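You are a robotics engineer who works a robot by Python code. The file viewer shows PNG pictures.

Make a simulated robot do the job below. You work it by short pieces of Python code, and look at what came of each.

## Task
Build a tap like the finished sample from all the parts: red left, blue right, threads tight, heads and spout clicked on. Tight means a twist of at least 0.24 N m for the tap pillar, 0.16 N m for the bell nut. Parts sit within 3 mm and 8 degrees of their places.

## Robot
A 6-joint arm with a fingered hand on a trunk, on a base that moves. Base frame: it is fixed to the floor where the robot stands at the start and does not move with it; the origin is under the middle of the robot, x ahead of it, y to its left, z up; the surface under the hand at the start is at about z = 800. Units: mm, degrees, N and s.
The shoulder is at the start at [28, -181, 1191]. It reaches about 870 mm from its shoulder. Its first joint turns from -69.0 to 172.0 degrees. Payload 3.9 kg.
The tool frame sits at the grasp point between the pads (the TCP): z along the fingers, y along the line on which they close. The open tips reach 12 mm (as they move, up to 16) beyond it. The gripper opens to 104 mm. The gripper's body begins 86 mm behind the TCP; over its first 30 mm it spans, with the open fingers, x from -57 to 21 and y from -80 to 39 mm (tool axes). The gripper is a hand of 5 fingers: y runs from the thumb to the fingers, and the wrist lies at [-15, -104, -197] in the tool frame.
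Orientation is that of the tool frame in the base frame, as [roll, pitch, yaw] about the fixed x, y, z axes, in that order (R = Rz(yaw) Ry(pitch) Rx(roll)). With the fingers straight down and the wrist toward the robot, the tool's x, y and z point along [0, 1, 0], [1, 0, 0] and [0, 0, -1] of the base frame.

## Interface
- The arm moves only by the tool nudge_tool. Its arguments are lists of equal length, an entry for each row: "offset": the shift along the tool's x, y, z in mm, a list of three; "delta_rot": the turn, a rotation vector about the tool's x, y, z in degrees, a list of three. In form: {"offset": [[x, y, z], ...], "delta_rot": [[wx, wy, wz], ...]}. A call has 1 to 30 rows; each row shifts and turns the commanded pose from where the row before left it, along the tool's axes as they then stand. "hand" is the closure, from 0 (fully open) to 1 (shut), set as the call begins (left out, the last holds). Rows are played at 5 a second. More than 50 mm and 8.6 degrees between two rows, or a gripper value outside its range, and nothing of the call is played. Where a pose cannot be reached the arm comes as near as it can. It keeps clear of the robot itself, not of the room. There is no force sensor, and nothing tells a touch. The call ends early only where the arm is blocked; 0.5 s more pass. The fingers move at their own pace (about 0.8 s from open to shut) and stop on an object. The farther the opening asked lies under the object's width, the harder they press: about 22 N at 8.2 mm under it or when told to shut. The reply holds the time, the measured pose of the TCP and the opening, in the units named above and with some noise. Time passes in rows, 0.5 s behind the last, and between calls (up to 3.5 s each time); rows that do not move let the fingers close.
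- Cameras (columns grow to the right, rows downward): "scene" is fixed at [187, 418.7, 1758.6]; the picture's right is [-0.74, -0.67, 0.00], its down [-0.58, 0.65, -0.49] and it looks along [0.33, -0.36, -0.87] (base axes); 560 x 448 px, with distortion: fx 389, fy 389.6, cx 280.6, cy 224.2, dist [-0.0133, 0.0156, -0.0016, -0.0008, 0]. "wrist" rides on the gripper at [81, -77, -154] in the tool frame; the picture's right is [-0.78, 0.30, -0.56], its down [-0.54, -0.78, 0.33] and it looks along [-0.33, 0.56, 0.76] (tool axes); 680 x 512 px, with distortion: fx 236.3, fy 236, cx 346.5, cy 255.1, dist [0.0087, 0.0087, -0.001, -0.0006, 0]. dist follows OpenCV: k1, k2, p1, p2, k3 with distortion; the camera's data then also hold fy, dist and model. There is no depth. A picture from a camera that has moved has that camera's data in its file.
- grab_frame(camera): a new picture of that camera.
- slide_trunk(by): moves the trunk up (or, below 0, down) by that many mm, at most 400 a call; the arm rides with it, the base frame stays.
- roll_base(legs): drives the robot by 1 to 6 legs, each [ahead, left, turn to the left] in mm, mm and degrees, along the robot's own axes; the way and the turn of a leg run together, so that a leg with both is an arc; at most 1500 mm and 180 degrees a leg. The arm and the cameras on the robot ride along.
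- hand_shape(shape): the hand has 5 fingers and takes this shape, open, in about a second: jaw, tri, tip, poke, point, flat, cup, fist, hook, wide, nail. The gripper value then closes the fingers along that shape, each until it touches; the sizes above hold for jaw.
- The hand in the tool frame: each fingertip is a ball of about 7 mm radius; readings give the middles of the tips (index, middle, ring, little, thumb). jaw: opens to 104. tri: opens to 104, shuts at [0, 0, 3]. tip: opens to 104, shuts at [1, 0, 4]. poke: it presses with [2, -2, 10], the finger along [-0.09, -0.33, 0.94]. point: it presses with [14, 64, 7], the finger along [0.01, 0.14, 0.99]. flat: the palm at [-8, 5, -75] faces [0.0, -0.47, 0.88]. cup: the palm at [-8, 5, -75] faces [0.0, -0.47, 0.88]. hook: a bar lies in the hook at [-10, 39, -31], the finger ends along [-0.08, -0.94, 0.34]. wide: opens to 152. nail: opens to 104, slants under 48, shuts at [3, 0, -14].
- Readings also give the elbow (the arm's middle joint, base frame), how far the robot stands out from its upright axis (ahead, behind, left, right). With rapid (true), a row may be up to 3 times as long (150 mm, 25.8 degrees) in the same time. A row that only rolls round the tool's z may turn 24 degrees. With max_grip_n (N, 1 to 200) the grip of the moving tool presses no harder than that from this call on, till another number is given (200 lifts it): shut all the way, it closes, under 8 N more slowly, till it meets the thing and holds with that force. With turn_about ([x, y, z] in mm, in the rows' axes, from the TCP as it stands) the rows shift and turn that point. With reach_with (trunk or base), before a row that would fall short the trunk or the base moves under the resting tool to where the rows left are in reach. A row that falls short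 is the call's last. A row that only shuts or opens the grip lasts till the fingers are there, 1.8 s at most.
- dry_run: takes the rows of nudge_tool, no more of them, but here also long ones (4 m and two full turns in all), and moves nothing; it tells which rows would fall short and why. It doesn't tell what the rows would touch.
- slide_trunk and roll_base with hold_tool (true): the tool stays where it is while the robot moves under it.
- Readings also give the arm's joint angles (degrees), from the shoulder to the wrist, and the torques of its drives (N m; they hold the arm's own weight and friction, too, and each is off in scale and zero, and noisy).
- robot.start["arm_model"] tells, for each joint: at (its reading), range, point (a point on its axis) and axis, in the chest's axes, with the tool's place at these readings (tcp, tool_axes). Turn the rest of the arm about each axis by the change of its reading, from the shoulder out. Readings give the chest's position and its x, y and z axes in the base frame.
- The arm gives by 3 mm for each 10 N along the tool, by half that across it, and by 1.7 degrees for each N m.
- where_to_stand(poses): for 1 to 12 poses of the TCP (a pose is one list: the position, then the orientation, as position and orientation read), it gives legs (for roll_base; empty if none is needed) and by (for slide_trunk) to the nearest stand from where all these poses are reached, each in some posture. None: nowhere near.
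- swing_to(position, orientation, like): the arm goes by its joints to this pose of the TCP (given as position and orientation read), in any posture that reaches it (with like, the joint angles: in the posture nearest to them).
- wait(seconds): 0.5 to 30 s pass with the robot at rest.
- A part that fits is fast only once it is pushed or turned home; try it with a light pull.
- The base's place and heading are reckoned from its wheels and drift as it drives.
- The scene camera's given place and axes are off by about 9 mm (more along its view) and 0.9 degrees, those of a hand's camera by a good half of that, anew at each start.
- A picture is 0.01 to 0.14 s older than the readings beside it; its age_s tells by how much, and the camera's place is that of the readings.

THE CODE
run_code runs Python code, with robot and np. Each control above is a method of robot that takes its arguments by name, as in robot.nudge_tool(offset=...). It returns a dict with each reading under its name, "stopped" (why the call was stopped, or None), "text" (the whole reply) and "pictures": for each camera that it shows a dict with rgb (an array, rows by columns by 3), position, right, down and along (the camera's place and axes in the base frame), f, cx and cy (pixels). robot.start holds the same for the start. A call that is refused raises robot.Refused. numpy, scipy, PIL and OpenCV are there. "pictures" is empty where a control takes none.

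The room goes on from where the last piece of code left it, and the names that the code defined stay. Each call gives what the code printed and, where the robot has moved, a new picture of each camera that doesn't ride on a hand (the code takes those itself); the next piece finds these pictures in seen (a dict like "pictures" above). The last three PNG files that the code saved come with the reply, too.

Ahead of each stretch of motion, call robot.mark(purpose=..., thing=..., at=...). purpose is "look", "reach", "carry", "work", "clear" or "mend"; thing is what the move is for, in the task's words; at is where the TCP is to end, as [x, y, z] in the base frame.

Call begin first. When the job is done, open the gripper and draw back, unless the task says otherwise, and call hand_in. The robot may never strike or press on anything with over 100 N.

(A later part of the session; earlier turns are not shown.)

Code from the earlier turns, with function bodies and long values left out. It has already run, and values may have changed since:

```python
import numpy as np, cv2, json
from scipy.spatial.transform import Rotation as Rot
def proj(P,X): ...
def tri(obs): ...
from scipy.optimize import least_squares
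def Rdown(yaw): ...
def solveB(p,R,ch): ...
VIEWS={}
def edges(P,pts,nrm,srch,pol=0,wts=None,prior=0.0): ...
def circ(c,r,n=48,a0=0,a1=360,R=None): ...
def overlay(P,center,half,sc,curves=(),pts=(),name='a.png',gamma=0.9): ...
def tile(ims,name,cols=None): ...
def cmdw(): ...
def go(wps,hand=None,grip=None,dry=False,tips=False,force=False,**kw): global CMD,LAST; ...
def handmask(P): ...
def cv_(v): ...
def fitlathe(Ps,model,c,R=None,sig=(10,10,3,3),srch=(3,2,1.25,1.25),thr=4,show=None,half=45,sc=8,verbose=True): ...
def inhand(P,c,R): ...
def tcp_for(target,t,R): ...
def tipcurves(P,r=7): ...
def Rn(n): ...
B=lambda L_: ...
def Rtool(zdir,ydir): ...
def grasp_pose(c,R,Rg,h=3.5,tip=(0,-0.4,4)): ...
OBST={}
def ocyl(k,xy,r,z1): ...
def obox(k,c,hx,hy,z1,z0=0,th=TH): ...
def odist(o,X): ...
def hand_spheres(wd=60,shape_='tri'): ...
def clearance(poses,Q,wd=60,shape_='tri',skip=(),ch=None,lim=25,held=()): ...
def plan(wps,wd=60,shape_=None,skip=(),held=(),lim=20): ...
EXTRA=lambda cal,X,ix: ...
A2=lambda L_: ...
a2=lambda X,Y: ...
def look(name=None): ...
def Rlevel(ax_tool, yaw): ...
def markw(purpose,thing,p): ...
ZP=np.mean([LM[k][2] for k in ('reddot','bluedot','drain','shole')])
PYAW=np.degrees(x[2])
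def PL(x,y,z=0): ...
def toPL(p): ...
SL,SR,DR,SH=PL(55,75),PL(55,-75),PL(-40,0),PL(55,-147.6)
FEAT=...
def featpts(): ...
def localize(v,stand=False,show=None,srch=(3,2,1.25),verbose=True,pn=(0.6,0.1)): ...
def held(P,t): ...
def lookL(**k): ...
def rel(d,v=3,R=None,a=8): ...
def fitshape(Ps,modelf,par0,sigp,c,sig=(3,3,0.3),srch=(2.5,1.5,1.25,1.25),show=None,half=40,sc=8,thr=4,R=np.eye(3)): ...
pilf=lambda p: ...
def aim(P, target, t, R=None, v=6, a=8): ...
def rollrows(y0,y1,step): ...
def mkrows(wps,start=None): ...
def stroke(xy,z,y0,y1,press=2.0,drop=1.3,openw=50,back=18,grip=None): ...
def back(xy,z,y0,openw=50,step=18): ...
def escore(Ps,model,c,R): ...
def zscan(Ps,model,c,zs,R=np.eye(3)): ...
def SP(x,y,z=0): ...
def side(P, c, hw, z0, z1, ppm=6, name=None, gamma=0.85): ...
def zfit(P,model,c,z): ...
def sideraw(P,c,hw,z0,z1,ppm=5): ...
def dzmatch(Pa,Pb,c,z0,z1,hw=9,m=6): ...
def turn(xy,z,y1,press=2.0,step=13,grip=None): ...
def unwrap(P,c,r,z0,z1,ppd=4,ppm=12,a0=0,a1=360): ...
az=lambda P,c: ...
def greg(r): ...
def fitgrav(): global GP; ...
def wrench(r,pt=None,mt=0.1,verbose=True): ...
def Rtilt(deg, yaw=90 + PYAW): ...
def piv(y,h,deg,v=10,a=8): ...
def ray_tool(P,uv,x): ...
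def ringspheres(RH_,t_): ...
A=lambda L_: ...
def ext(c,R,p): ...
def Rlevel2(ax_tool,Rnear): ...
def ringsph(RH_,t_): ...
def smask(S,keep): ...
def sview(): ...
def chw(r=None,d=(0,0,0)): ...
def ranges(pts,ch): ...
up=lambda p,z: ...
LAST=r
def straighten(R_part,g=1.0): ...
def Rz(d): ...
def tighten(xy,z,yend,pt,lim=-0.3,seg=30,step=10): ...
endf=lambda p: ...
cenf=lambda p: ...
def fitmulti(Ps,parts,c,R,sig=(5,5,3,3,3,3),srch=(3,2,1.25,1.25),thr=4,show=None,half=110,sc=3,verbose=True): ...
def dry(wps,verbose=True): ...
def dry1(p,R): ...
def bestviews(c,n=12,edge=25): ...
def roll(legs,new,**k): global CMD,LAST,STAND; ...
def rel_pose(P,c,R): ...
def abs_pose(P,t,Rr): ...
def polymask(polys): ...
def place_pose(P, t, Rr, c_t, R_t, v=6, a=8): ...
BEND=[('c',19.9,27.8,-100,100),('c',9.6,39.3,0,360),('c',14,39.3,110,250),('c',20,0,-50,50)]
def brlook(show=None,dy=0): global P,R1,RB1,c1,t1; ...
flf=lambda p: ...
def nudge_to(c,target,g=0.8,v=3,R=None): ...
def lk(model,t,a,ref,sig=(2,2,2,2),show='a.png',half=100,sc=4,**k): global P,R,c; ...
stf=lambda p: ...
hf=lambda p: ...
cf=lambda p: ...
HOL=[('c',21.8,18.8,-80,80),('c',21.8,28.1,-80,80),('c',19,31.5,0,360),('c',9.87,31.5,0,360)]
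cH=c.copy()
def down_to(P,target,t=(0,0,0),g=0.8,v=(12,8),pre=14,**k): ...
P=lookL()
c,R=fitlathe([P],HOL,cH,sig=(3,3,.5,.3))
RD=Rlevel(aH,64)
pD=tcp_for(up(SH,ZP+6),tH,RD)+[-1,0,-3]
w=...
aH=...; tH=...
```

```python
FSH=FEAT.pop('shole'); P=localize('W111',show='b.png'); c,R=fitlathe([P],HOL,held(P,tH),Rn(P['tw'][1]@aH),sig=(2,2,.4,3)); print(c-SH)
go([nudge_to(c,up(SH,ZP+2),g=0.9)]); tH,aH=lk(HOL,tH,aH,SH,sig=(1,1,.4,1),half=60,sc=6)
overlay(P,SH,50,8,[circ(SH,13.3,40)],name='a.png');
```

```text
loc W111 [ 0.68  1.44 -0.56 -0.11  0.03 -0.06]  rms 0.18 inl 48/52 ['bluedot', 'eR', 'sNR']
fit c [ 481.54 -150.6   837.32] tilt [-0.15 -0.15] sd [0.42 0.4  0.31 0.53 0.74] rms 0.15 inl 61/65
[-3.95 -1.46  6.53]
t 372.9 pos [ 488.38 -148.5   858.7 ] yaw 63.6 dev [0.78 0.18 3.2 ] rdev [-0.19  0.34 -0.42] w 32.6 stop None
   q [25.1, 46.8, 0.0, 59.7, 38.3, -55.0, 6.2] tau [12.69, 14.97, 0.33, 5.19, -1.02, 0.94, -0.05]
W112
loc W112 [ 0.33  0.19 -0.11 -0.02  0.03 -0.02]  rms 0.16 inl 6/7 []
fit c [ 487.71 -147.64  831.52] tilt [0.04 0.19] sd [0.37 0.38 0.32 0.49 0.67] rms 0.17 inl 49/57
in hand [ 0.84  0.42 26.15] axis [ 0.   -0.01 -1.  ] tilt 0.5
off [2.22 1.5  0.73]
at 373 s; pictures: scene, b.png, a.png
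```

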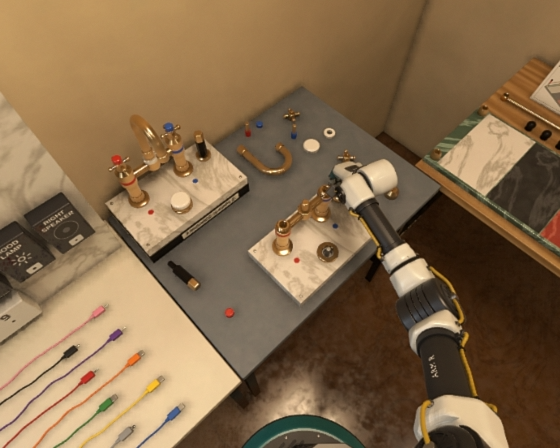

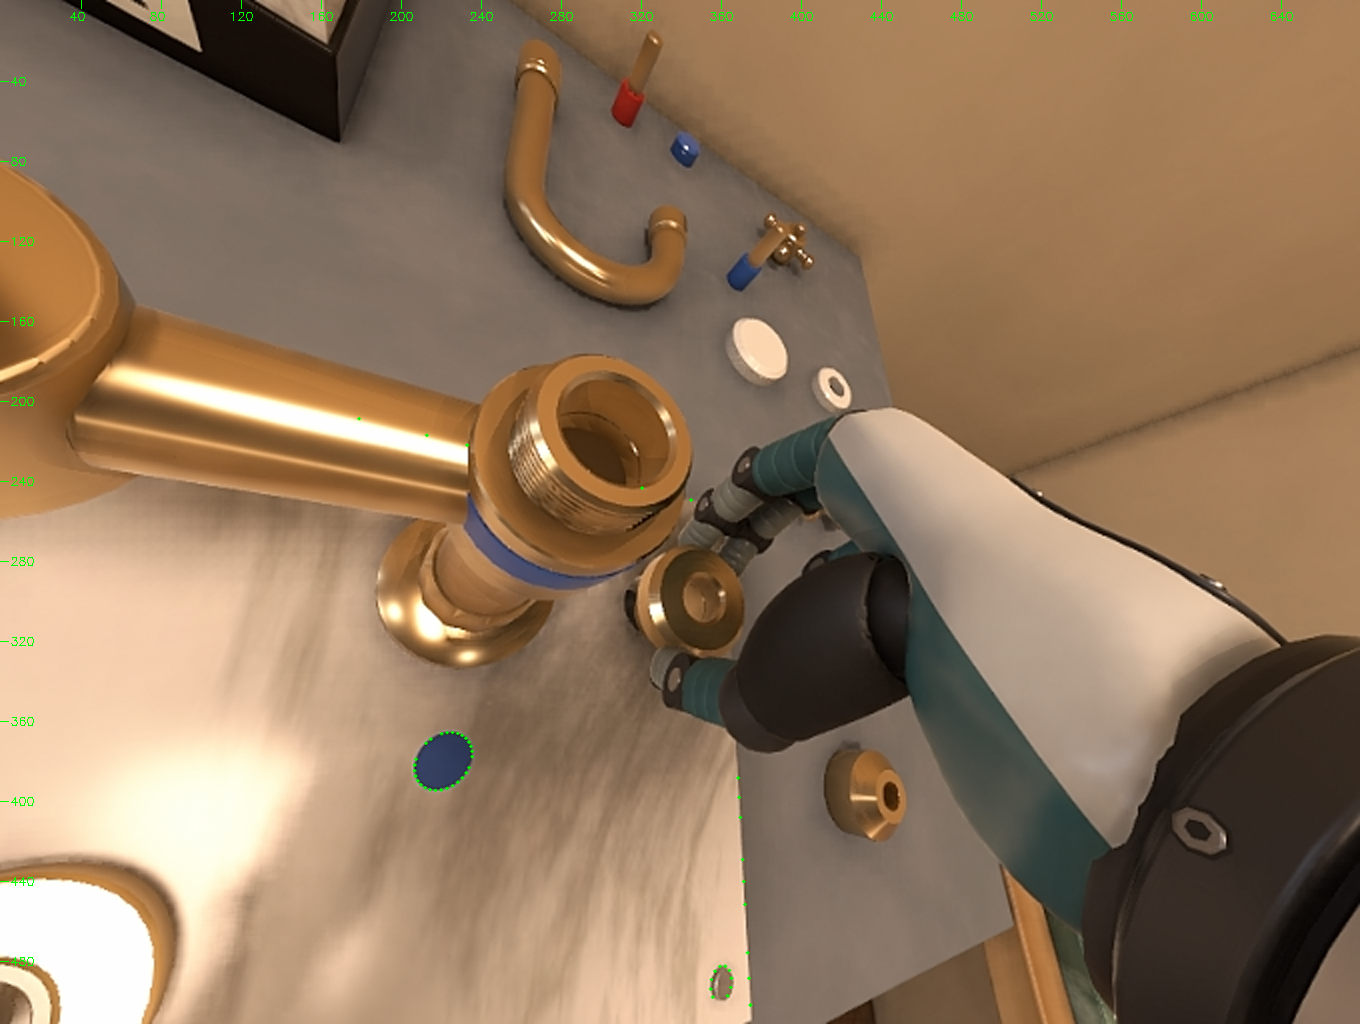

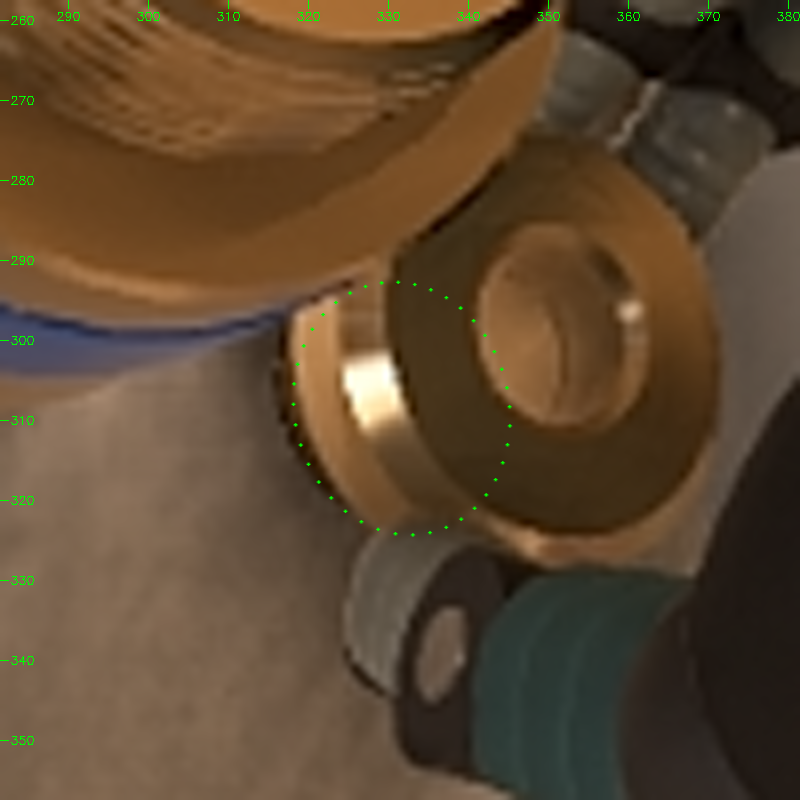

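```python
P=localize('W112',srch=(7,4,2.5,1.5,1.25),show='b.png'); c,R=fitlathe([P],HOL,held(P,tH),Rn(P['tw'][1]@aH),sig=(2,2,.4,3)); print(c-SH)
overlay(P,SH,50,8,[circ(SH,13.3,40)],name='a.png');
def lookL(**k):
    k.setdefault('srch',(6,4,2.5,1.5,1.25)); P=look(); return localize([v for v in VIEWS if v[0]=='W'][-1],**k)
for v in ('W111','W112'): fitlathe([cv_(v)],BEND[:3],PL(55,-75,82),sig=(2,2,.3,.3))
print(SR)
```

```text
loc W112 [ 1.64  1.4  -0.43 -0.11  0.12 -0.15]  rms 0.12 inl 46/47 ['bluedot', 'eR']
fit c [ 485.92 -148.97  832.27] tilt [0.03 0.18] sd [0.53 0.44 0.34 0.56 0.98] rms 0.18 inl 49/57
[0.43 0.16 1.49]
fit c [489.92 -76.74 912.61] tilt [-0.07 -0.12] sd [0.19 0.18 0.14 0.26 0.26] rms 0.16 inl 23/29
fit c [489.92 -76.01 912.77] tilt [-0.05  0.04] sd [0.19 0.2  0.17 0.29 0.28] rms 0.30 inl 14/18
[490.28 -76.69 830.78]
at 373 s; pictures: b.png, a.png
```

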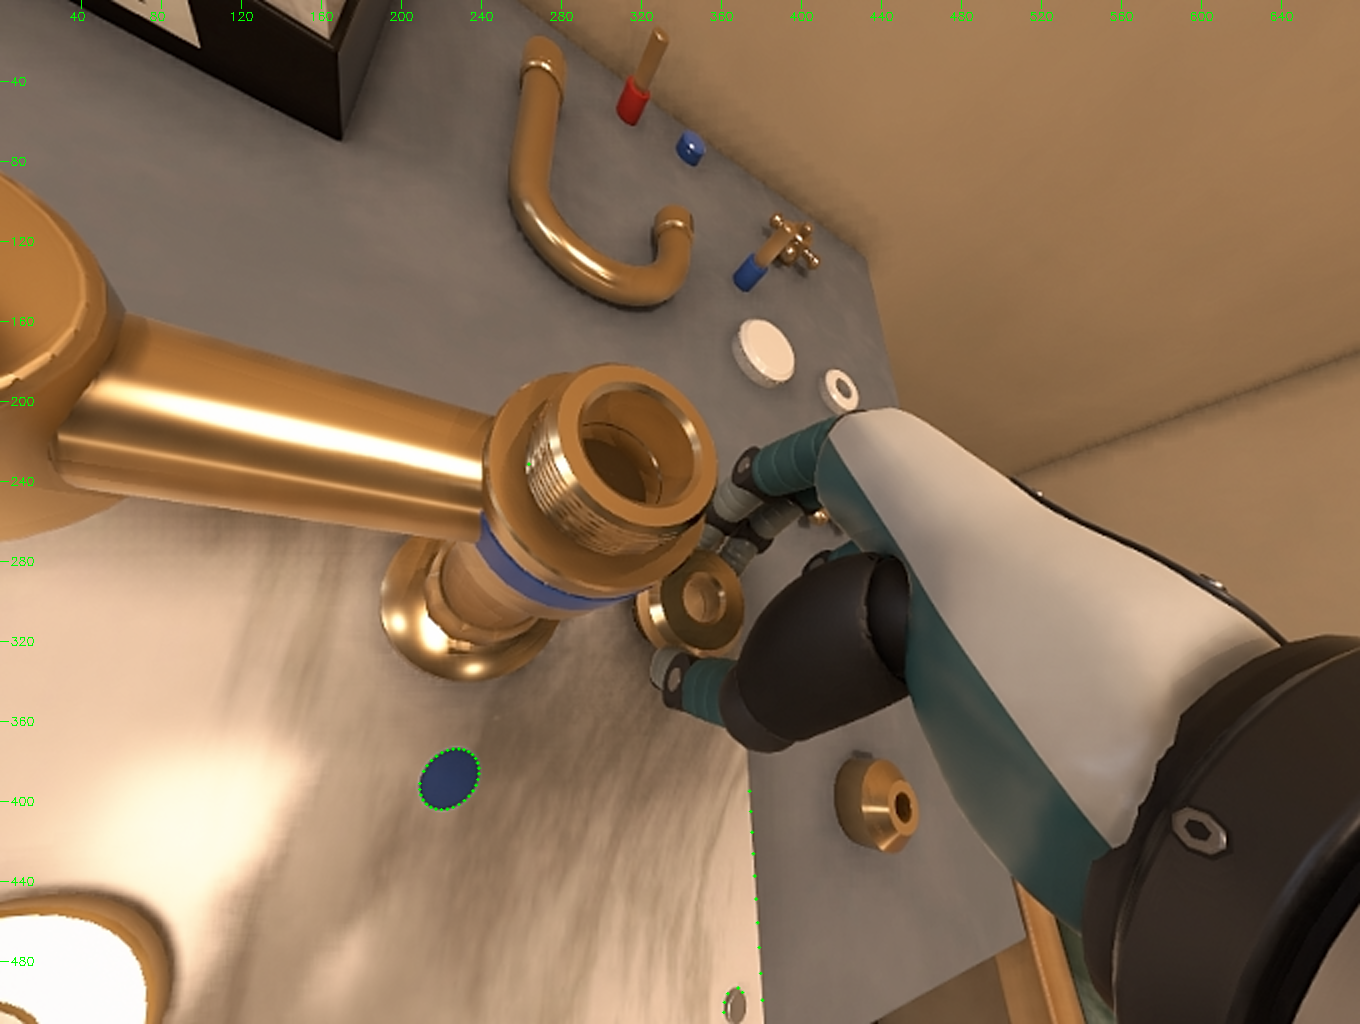

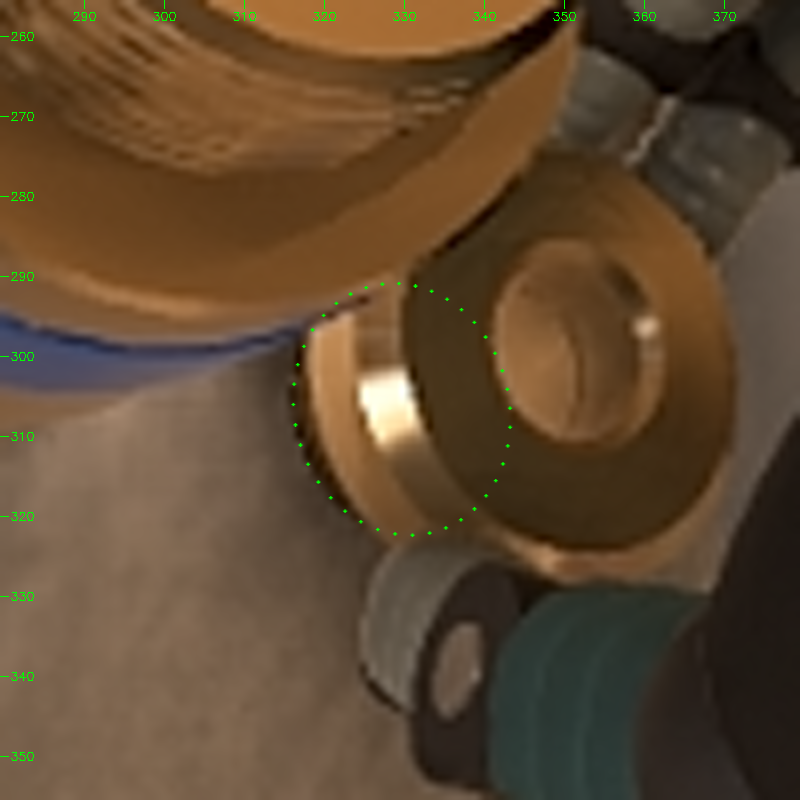

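```python
go([rel([-0.3,-0.1,-6],2.5),rel([-0.3,-0.1,-16.3],3.5)]); tH,aH=lk(HOL,tH,aH,SH,sig=(1,1,1,2),half=60,sc=6); wrench(LAST); print(P['tw'][0])
```

```text
t 374.5 pos [ 487.78 -148.7   841.7 ] yaw 63.6 dev [0.48 0.09 2.5 ] rdev [-0.19  0.34 -0.42] w 32.6 stop None
   q [26.0, 45.3, 0.0, 56.5, 37.7, -52.8, 4.4] tau [12.85, 15.03, 0.29, 5.58, -0.98, 0.93, -0.04]
W113
loc W113 [ 0.91  2.2  -0.29 -0.14  0.04 -0.11]  rms 0.23 inl 45/48 ['bluedot', 'eR']
fit c [ 486.32 -149.26  816.16] tilt [-0.11 -0.25] sd [0.43 0.52 0.5  0.54 0.78] rms 0.15 inl 61/62
in hand [ 0.84  0.56 26.18] axis [ 0.   -0.01 -1.  ] tilt 0.8
off [  0.83  -0.13 -14.63]
   F [-0.3 -0.4  1.6] M [ 0.02 -0.01  0.06] sd Mz 0.06 dtau [ 0.55  1.06  0.38 -0.13  0.15 -0.04]
[ 485.49 -149.92  842.33]
at 374 s; pictures: scene, a.png
```

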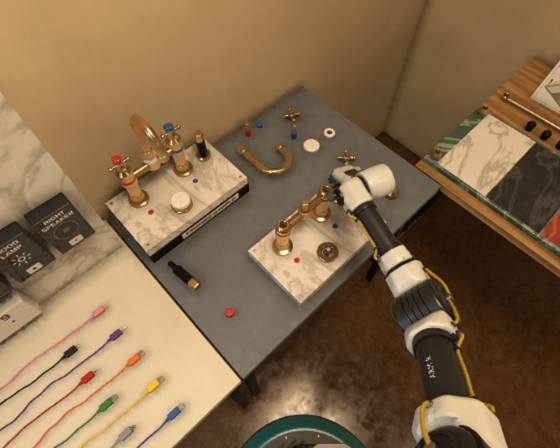

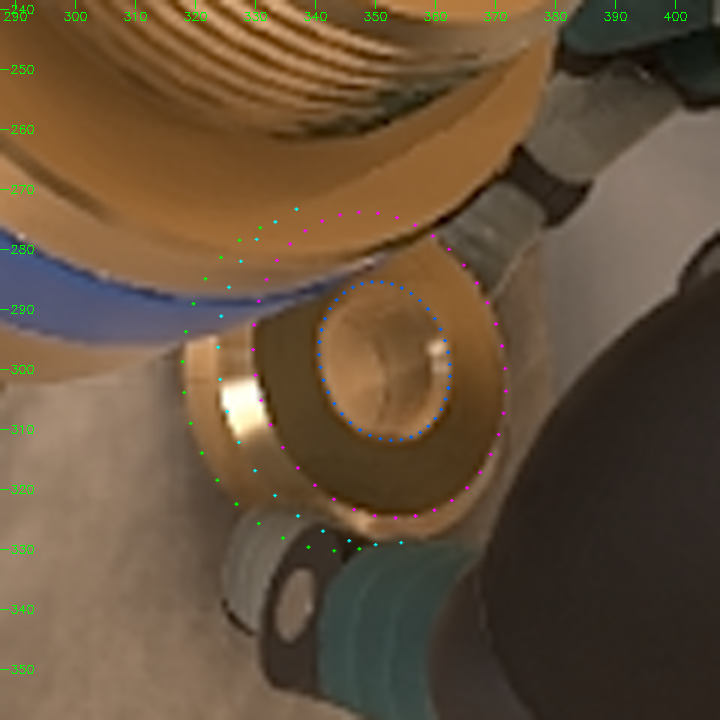

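```python
def hexpts(af,ph=0):
    a=np.radians(np.arange(6)*60+ph); return np.c_[np.cos(a),np.sin(a)]*af/np.sqrt(3)
def spray_curves(P,c,R,par):
    # part frame: z along the axis, origin at the shoulder, tail below
    af,Lb,Lt,rt,lt=par; h=hexpts(af); cam=R.T@(P['position']-c); nf=(h+np.roll(h,-1,0))/2; vis=((cam[:2]-nf)*nf).sum(1)>0; out=[]
    seg=lambda a,b,n:(np.array(a)+np.linspace(.12,.88,n)[:,None]*(np.array(b)-a),np.tile((np.array(b)-a)/np.linalg.norm(np.array(b)-a),(n,1)))
    for k in range(6):
        if vis[k]!=vis[k-1]: out.append(seg([*h[k],0],[*h[k],Lb],12)); out.append(seg([*h[k],Lb],[*h[k],Lt-1],5))
        if vis[k]: out.append(seg([*h[k],Lb],[*h[(k+1)%6],Lb],5))
        if vis[k]!=(cam[2]>Lt): out.append(seg([*h[k]*.97,Lt-.3],[*h[(k+1)%6]*.97,Lt-.3],4))
    az=np.arctan2(cam[1],cam[0]); d=np.hypot(*cam[:2])
    if lt>0:
        for s in (1,-1):
            a=az+s*np.arccos(min(1,rt/d)); out.append(seg([rt*np.cos(a),rt*np.sin(a),-lt],[rt*np.cos(a),rt*np.sin(a),-lt*.4],5))
        a=az+np.radians(np.linspace(-60,60,8))+(np.pi if cam[2]<-lt else 0); out.append((np.c_[rt*np.cos(a),rt*np.sin(a),-lt+0*a],np.c_[-np.sin(a),np.cos(a),0*a]))
    return np.concatenate([o[0] for o in out]),np.concatenate([o[1] for o in out])
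def fitwire(Ps,curvef,c,R,par,sig,sigp,srch=(4,2.5,1.5,1.25),thr=4,show=None,half=70,sc=4,mid=(0,0,40),verbose=True):
    c0=np.array(c,float);R0=R;par=np.array(par,float); x=np.zeros(6+len(par)); sg=np.r_[sig,sigp]
    pose=lambda x:(c0+x[:3],Rot.from_rotvec(np.radians(x[3:6])).as_matrix()@R0,par+x[6:])
    for s in srch:
        c,R,pp=pose(x); data=[]
        for P in Ps:
            X,T=curvef(P,c,R,pp); dX=np.stack([(curvef(P,c,R,pp+1e-3*np.eye(len(pp))[i])[0]-X)/1e-3 for i in range(len(pp))],-1) if len(pp) else np.zeros((len(X),3,0))
            Xw=c+X@R.T; uv=proj(P,Xw); tg=proj(P,Xw+0.1*T@R.T)-uv; nr=np.c_[tg[:,1],-tg[:,0]];nr/=np.linalg.norm(nr,axis=1)[:,None]
            Hh,Ww=P['rgb'].shape[:2]; ins=(uv[:,0]>4)&(uv[:,0]<Ww-5)&(uv[:,1]>4)&(uv[:,1]<Hh-5); uv=np.clip(uv,-20,700)
            e,st=edges(P,uv,nr,s,prior=0.5); ok=(st>thr)&ins
            if P.get('mask') is not None: ok&=P['mask'][np.clip(uv[:,1].astype(int),0,511),np.clip(uv[:,0].astype(int),0,679)]==0
            data.append((P,X[ok],dX[ok],e[ok],nr[ok]))
        p1=pp.copy()
        def rs(x):
            c,R,pp=pose(x); return np.concatenate([((proj(P,c+(X+dX@(pp-p1))@R.T)-e)*nr).sum(1) for P,X,dX,e,nr in data if len(X)])
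        def f(x):
            r=rs(x)/(0.3*max(1,s/2)); return np.r_[np.sign(r)*np.sqrt(np.log1p(r*r))*0.7,x/sg]
        so=least_squares(f,x); x=so.x
    c,R,pp=pose(x); r=rs(x); sd=np.sqrt(np.diag(np.linalg.inv(so.jac.T@so.jac)))
    if verbose: print('wire c',c,'z',R[:,2].round(3),'x',R[:,0].round(3),'drot',x[3:6],'par',pp,'\n   sd',sd,'rms %.2f inl %d/%d'%(np.median(np.abs(r))*1.48,(np.abs(r)<.5).sum(),len(r)))
    if show: tile([overlay(P,c+R@np.array(mid,float),half,sc,[c+curvef(P,c,R,pp)[0]@R.T],name=None,gamma=0.6) for P in Ps],show,min(len(Ps),3))
    return c,R,pp
print(tri([(cv_('W18'),np.array([85.,55])),(cv_('W13'),np.array([165.,284.5])),(cv_('W16'),np.array([110.5,117]))]))
print(tri([(cv_('W18'),np.array([57.,39.5])),(cv_('W13'),np.array([156.,284.])),(cv_('W16'),np.array([90,107.5]))]))
print(tri([(cv_('W18'),np.array([108.,3.5])),(cv_('W13'),np.array([192.,243.5])),(cv_('W16'),np.array([126.5,72]))]))
```

```text
(array([612.77, 295.85, 824.99]), [array([ 0.6, -0.6]), array([0.1, 0.2]), array([-0.6,  0.1])])
(array([611.25, 307.81, 825.68]), [array([ 0.4, -0.6]), array([0.1, 0.2]), array([-0.4,  0.1])])
(array([670.26, 312.09, 823.87]), [array([-0.1, -0.1]), array([0. , 0.1]), array([ 0.1, -0. ])])
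at 374 s; pictures: none, as the robot has not moved
```

```python
th=np.radians(4.0); zA=-np.array([np.cos(th),np.sin(th),0]); yA=np.array([0,0,1.]); RS0=np.c_[np.cross(yA,zA),yA,zA]
Ps=[cv_(v) for v in ('W18','W13','W16','W81','W83','W101','W3','W2','W103')]
cSp,RSp,pSp=fitwire(Ps,spray_curves,(671,306,813),RS0,[24,60,84,7.5,22],(4,4,1,.5,.5,4),(2,4,4,1,4),srch=(5,3,2,1.25,1.25),show='a.png',half=100,sc=3)
Ps=[cv_(v) for v in ('W3','W16','W77','W1')]; localize('W1'); Ps[-1]=cv_('W1')
for ph in (0,15,30,45):
    c_,R_,_=fitwire(Ps,spray_curves,SP(45,-150,12.7),Rz(PYAW+ph),[*pSp[:4],-1],(3,3,2,1,1,10),(.01,.01,.01,.01,.01),srch=(3,2,1.25,1.25),show='b%d.png'%ph if ph in(0,30) else None,half=60,sc=5); print(ph,np.degrees(np.arctan2(R_[1,0],R_[0,0]))-PYAW)
```

```text
wire c [672.5  305.74 812.27] z [-1.   -0.05  0.  ] x [ 0.05 -1.   -0.  ] drot [ 0.1   0.02 -1.04] par [23.28 59.9  84.43  7.48 23.76] 
   sd [2.   0.11 0.1  0.27 0.11 0.05 0.05 2.   2.   0.05 2.  ] rms 0.30 inl 354/404
loc W1 [ 0.35  0.35 -0.37  0.02 -0.07 -0.07]  rms 0.14 inl 170/173 ['reddot', 'bluedot', 'smp_blue', 'eF', 'eR', 'eL', 'sFL']
wire c [853.78  25.04 883.57] z [-0.  0.  1.] x [ 0.99 -0.11  0.  ] drot [-0.01 -0.04 -2.43] par [23.28 59.9  84.43  7.48 -1.  ] 
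   sd [0.67 0.23 0.14 0.24 0.5  2.67 0.01 0.01 0.01 0.01 0.01] rms 0.18 inl 100/105
0 -2.4294640378381627
wire c [853.35  24.92 883.66] z [-0.  0.  1.] x [ 1.   -0.03  0.  ] drot [  0.    -0.06 -13.06] par [23.28 59.9  84.43  7.48 -1.  ] 
   sd [0.61 0.21 0.14 0.25 0.52 2.47 0.01 0.01 0.01 0.01 0.01] rms 0.17 inl 94/105
15 1.9390579489331021
wire c [856.38  25.57 883.06] z [-0.01  0.01  1.  ] x [0.72 0.69 0.  ] drot [-0.42 -0.33 17.81] par [23.28 59.9  84.43  7.48 -1.  ] 
   sd [0.63 0.28 0.13 0.25 0.43 2.23 0.01 0.01 0.01 0.01 0.01] rms 0.25 inl 124/127
30 47.80657875850564
wire c [855.82  25.41 883.16] z [-0.    0.01  1.  ] x [ 0.76  0.65 -0.  ] drot [-0.38 -0.26 -0.5 ] par [23.28 59.9  84.43  7.48 -1.  ] 
   sd [0.52 0.23 0.11 0.23 0.44 1.05 0.01 0.01 0.01 0.01 0.01] rms 0.26 inl 126/133
45 44.49483075746313
at 374 s; pictures: a.png, b0.png, b30.png
```

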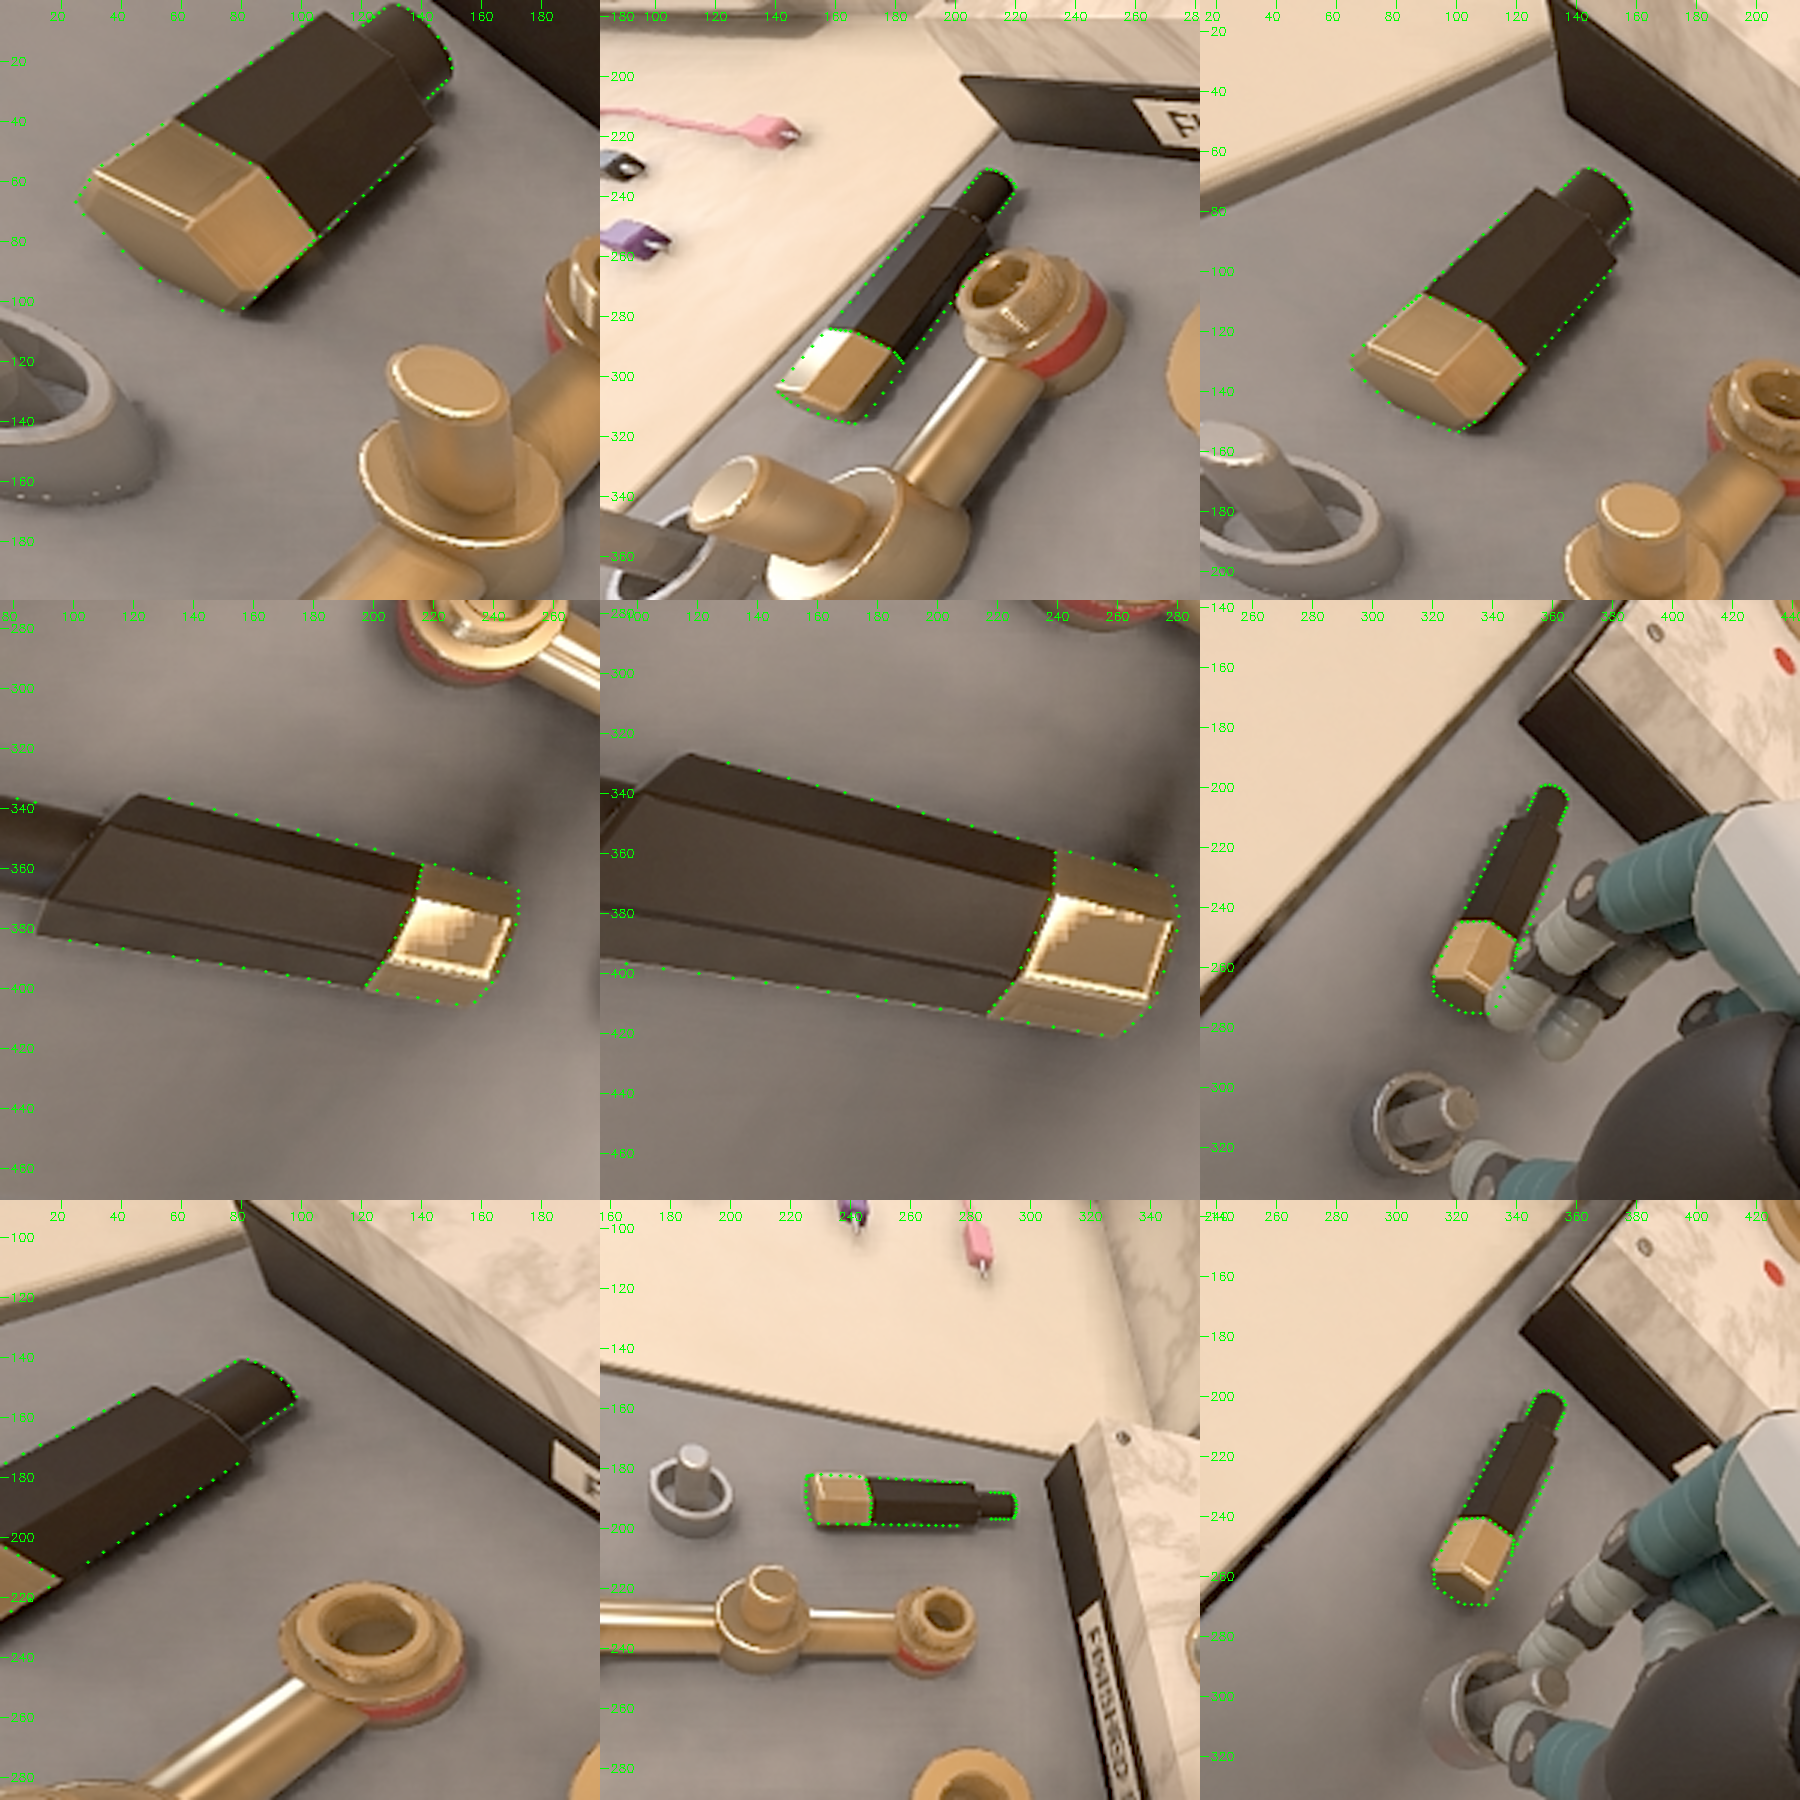

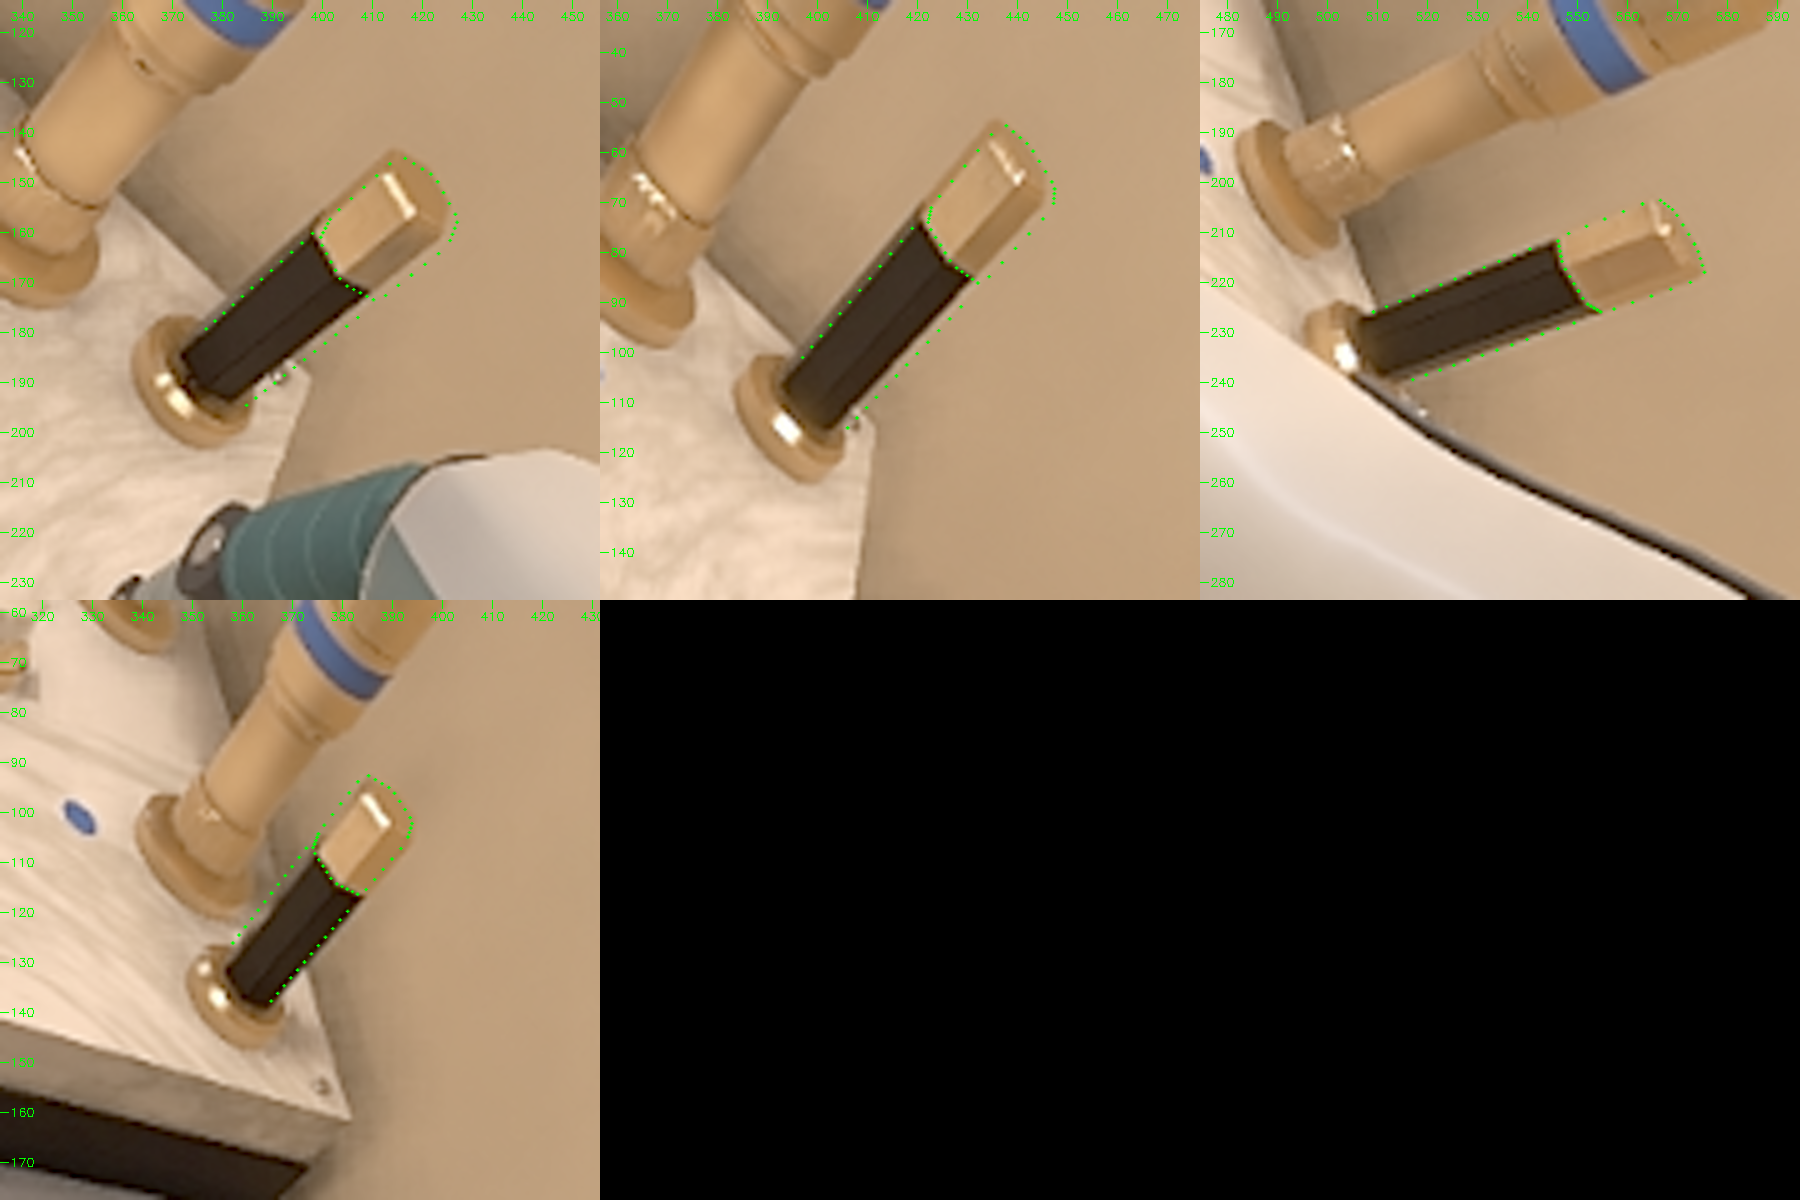

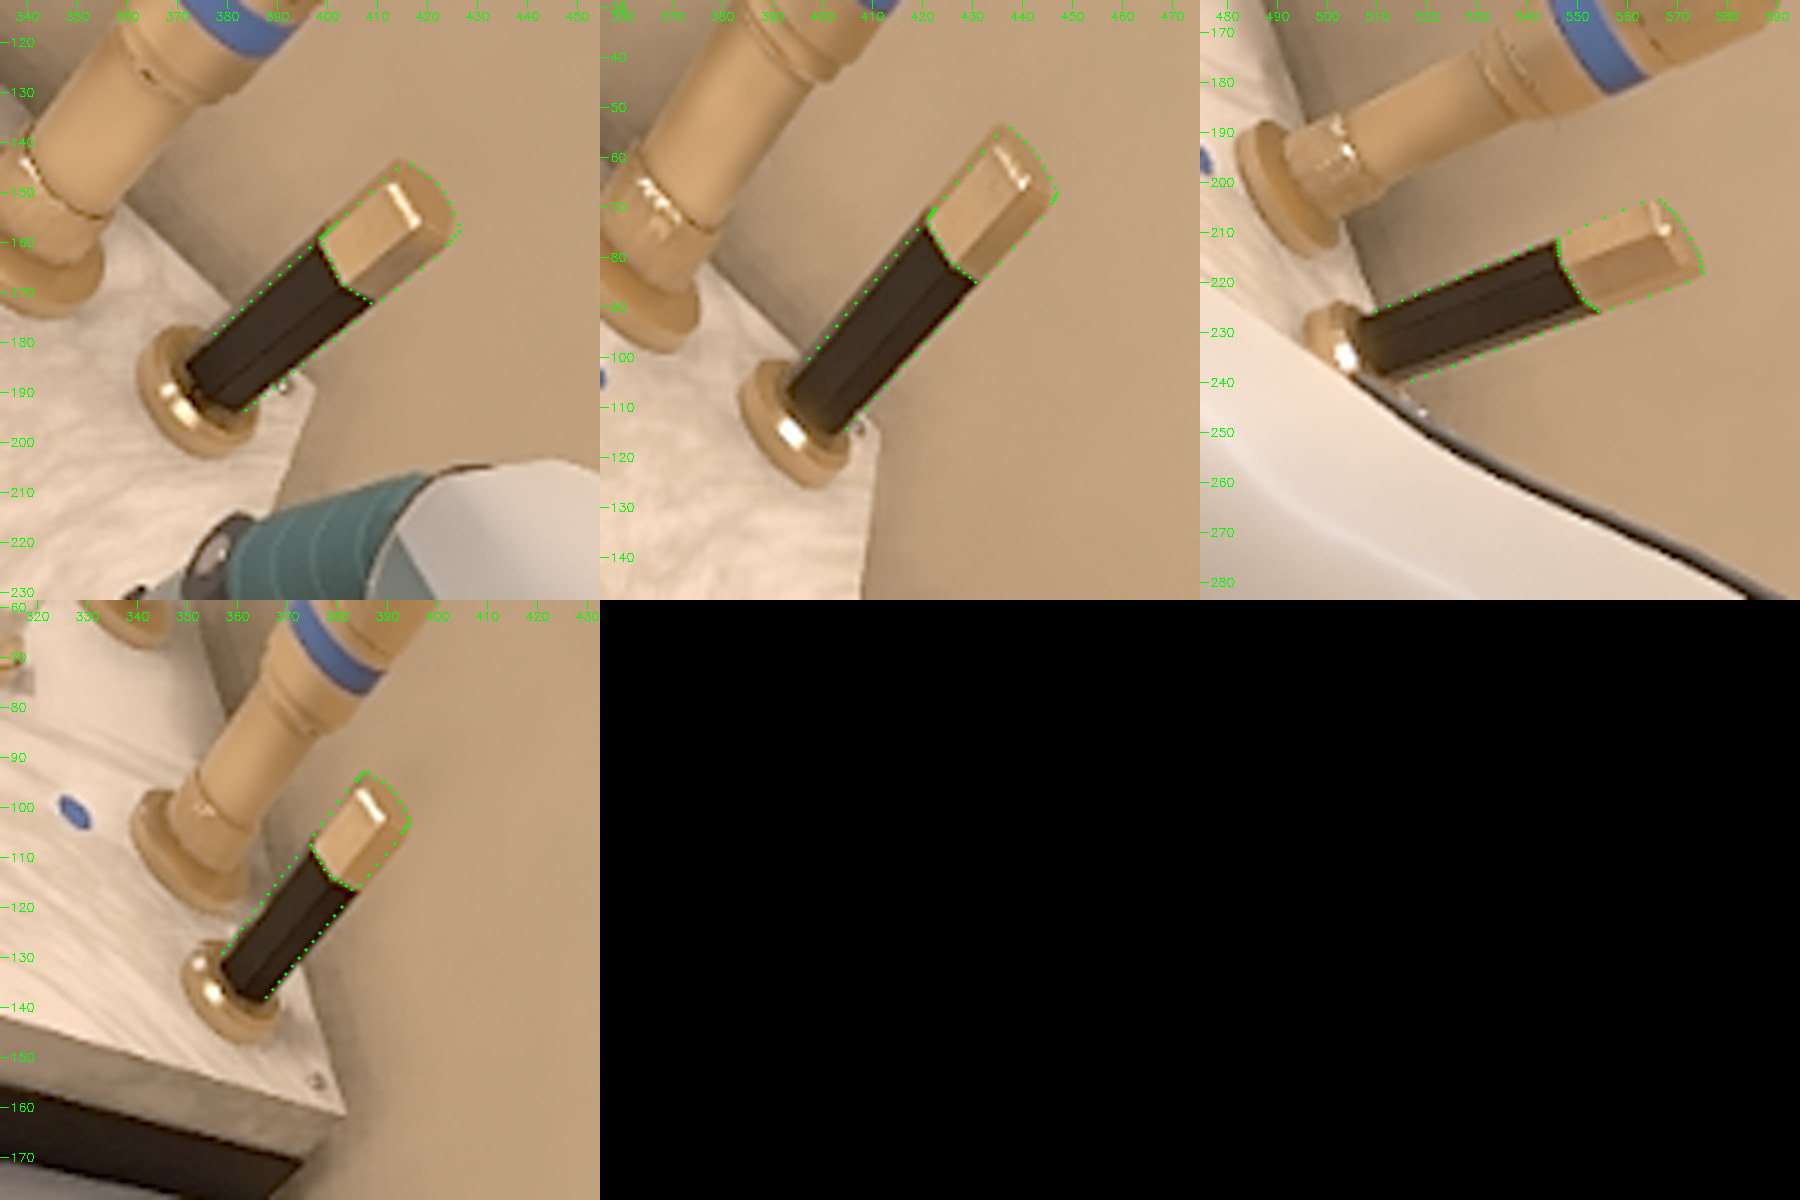

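```python
def spray_tool(Rp,phi,sgn):
    # Rp: part frame (z up the axis, x through two corners). closing along part x; tool z leans phi from the tail direction toward part -y
    z=Rp@np.array([0,-np.sin(np.radians(phi)),-np.cos(np.radians(phi))]); return Rtool(z,sgn*Rp[:,0])
RSp0=RSp.copy(); print(RSp0.round(2))
for sgn in (1,-1):
  for phi in (90,75,65,55,45):
    Rg=spray_tool(RSp0,phi,sgn); pg=cSp+RSp0@[0,0,52]-Rg@[0,0,4]
    print('sgn',sgn,'phi',phi,'toolx',Rg[:,0].round(2),'pick',solveB(pg,Rg,chw()),solveB(pg+[0,0,80],Rg,chw()))
for d in ((0,0,0),(0,-120,0),(0,-250,0)):
  for sgn in (1,-1):
    for phi in (75,62):
      out=[]
      for h in range(-90,181,15):
        Rp=Rz(h+90); Rg=spray_tool(Rp,phi,sgn); pg=up(SH,ZP+12.7+52)-Rg@[0,0,4]; q=solveB(pg,Rg,chw(d=d))
        if q is not None: out.append((h,q.round().astype(int).tolist()))
      print(d,sgn,phi,out)
```

```text
[[ 0.05  0.   -1.  ]
 [-1.   -0.   -0.05]
 [-0.    1.    0.  ]]
sgn 1 phi 90 toolx [ 1.    0.05 -0.  ] pick None [ 56.23 -13.37  30.99 -44.18 -92.54  98.9 ]
sgn 1 phi 75 toolx [0.96 0.05 0.26] pick [ 41.71 -13.38  39.93 -50.25 -76.01 110.79] None
sgn 1 phi 65 toolx [0.91 0.05 0.42] pick None None
sgn 1 phi 55 toolx [0.82 0.04 0.57] pick None None
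sgn 1 phi 45 toolx [0.71 0.04 0.71] pick None None
sgn -1 phi 90 toolx [-1.   -0.05  0.  ] pick None None
sgn -1 phi 75 toolx [-0.96 -0.05 -0.26] pick [  54.36    6.77   34.55   43.31  -81.62 -107.19] [ 50.86   7.54  55.94  43.79 -94.81 -95.04]
sgn -1 phi 65 toolx [-0.91 -0.05 -0.42] pick [  42.03    7.9    55.62   46.56  -80.02 -107.03] [ 42.15   8.82  69.94  46.51 -90.3  -96.83]
sgn -1 phi 55 toolx [-0.82 -0.04 -0.57] pick [  34.1     9.03   66.47   50.19  -74.11 -111.02] [  34.93   10.13   79.44   49.17  -83.4  -100.62]
sgn -1 phi 45 toolx [-0.71 -0.04 -0.71] pick [  27.85   10.15   72.96   54.86  -66.56 -117.57] [  28.59   11.42   85.88   52.33  -74.99 -106.18]
(0, 0, 0) 1 75 [(-90, [11, 33, 63, -55, -37, 15]), (-75, [2, 41, 66, -58, -21, 25]), (-60, [-4, 56, 64, -122, -7, 102])]
(0, 0, 0) 1 62 [(-90, [11, 35, 71, -28, -41, 0]), (-75, [2, 42, 76, -16, -27, -6]), (-60, [-4, 50, 78, 5, -13, -23]), (-45, [-8, 62, 81, 83, -9, -92]), (-30, [3, 65, 63, 133, -36, -149]), (-15, [30, 58, 32, 118, -70, -163])]
(0, 0, 0) -1 75 [(-60, [35, 22, 29, -64, -74, -167]), (30, [11, 57, 42, 154, -32, -22])]
(0, 0, 0) -1 62 [(-45, [21, 27, 57, -44, -69, 165]), (-30, [10, 33, 68, -37, -57, 160]), (-15, [2, 40, 72, -30, -42, 158]), (0, [-4, 47, 69, -28, -23, 160]), (30, [1, 62, 63, 118, -16, 14])]
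(0, -120, 0) 1 75 [(-90, [8, 19, 78, -59, -48, 5]), (-75, [-1, 27, 84, -53, -34, 5]), (-60, [-9, 37, 85, -57, -19, 18]), (-45, [-14, 57, 81, -126, -8, 104])]
(0, -120, 0) 1 62 [(-90, [8, 22, 86, -38, -53, -4]), (-75, [0, 29, 93, -26, -42, -11]), (-60, [-8, 39, 95, -12, -28, -16]), (-45, [-14, 49, 96, 10, -14, -32]), (-30, [-18, 66, 98, 89, -7, -99]), (-15, [-8, 68, 81, 139, -34, -152]), (0, [8, 61, 64, 129, -63, -158])]
(0, -120, 0) -1 75 [(45, [-3, 59, 64, 159, -30, -22]), (60, [19, 53, 40, 136, -60, -19])]
(0, -120, 0) -1 62 [(-45, [17, 15, 71, -54, -80, 162]), (-30, [7, 20, 82, -48, -69, 155]), (-15, [-1, 27, 88, -39, -56, 152]), (0, [-9, 37, 90, -31, -41, 152]), (15, [-14, 46, 86, -29, -22, 156]), (45, [-9, 64, 80, 124, -14, 10]), (60, [8, 59, 60, 127, -45, -8])]
(0, -250, 0) 1 75 [(-90, [7, 1, 83, -75, -53, 1]), (-75, [-1, 6, 92, -65, -39, -6]), (-60, [-7, 13, 98, -52, -26, -13]), (-45, [-12, 22, 101, -31, -14, -26]), (-30, [-17, 33, 107, 21, -9, -70])]
(0, -250, 0) 1 62 [(-90, [8, 1, 91, -56, -57, -8]), (-75, [1, 6, 100, -41, -47, -21]), (-60, [-5, 14, 107, -21, -40, -34]), (-45, [-10, 26, 111, 1, -32, -46]), (-30, [-15, 40, 112, 30, -23, -63]), (-15, [-17, 57, 110, 82, -18, -102]), (0, [-9, 62, 97, 123, -37, -143]), (15, [4, 56, 83, 122, -63, -152]), (30, [20, 49, 65, 114, -90, -160])]
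(0, -250, 0) -1 75 [(-75, [40, -3, 28, -70, -108, -160]), (-15, [-3, 8, 88, -72, -52, 170]), (45, [-16, 45, 99, 64, -1, 60]), (60, [-6, 55, 82, 143, -28, -12]), (75, [9, 50, 65, 132, -55, -11]), (90, [33, 43, 35, 115, -84, -20])]
(0, -250, 0) -1 62 [(-45, [16, -2, 75, -70, -86, 161]), (-30, [7, 1, 87, -65, -73, 153]), (-15, [-1, 6, 95, -56, -60, 145]), (0, [-7, 14, 101, -44, -49, 138]), (15, [-12, 25, 102, -30, -36, 133]), (30, [-15, 35, 101, -13, -22, 123]), (45, [-16, 44, 101, 28, -14, 87]), (60, [-10, 57, 96, 100, -19, 24]), (75, [3, 54, 79, 117, -45, -1]), (90, [21, 47, 59, 111, -72, -12])]
at 374 s; pictures: none, as the robot has not moved
```

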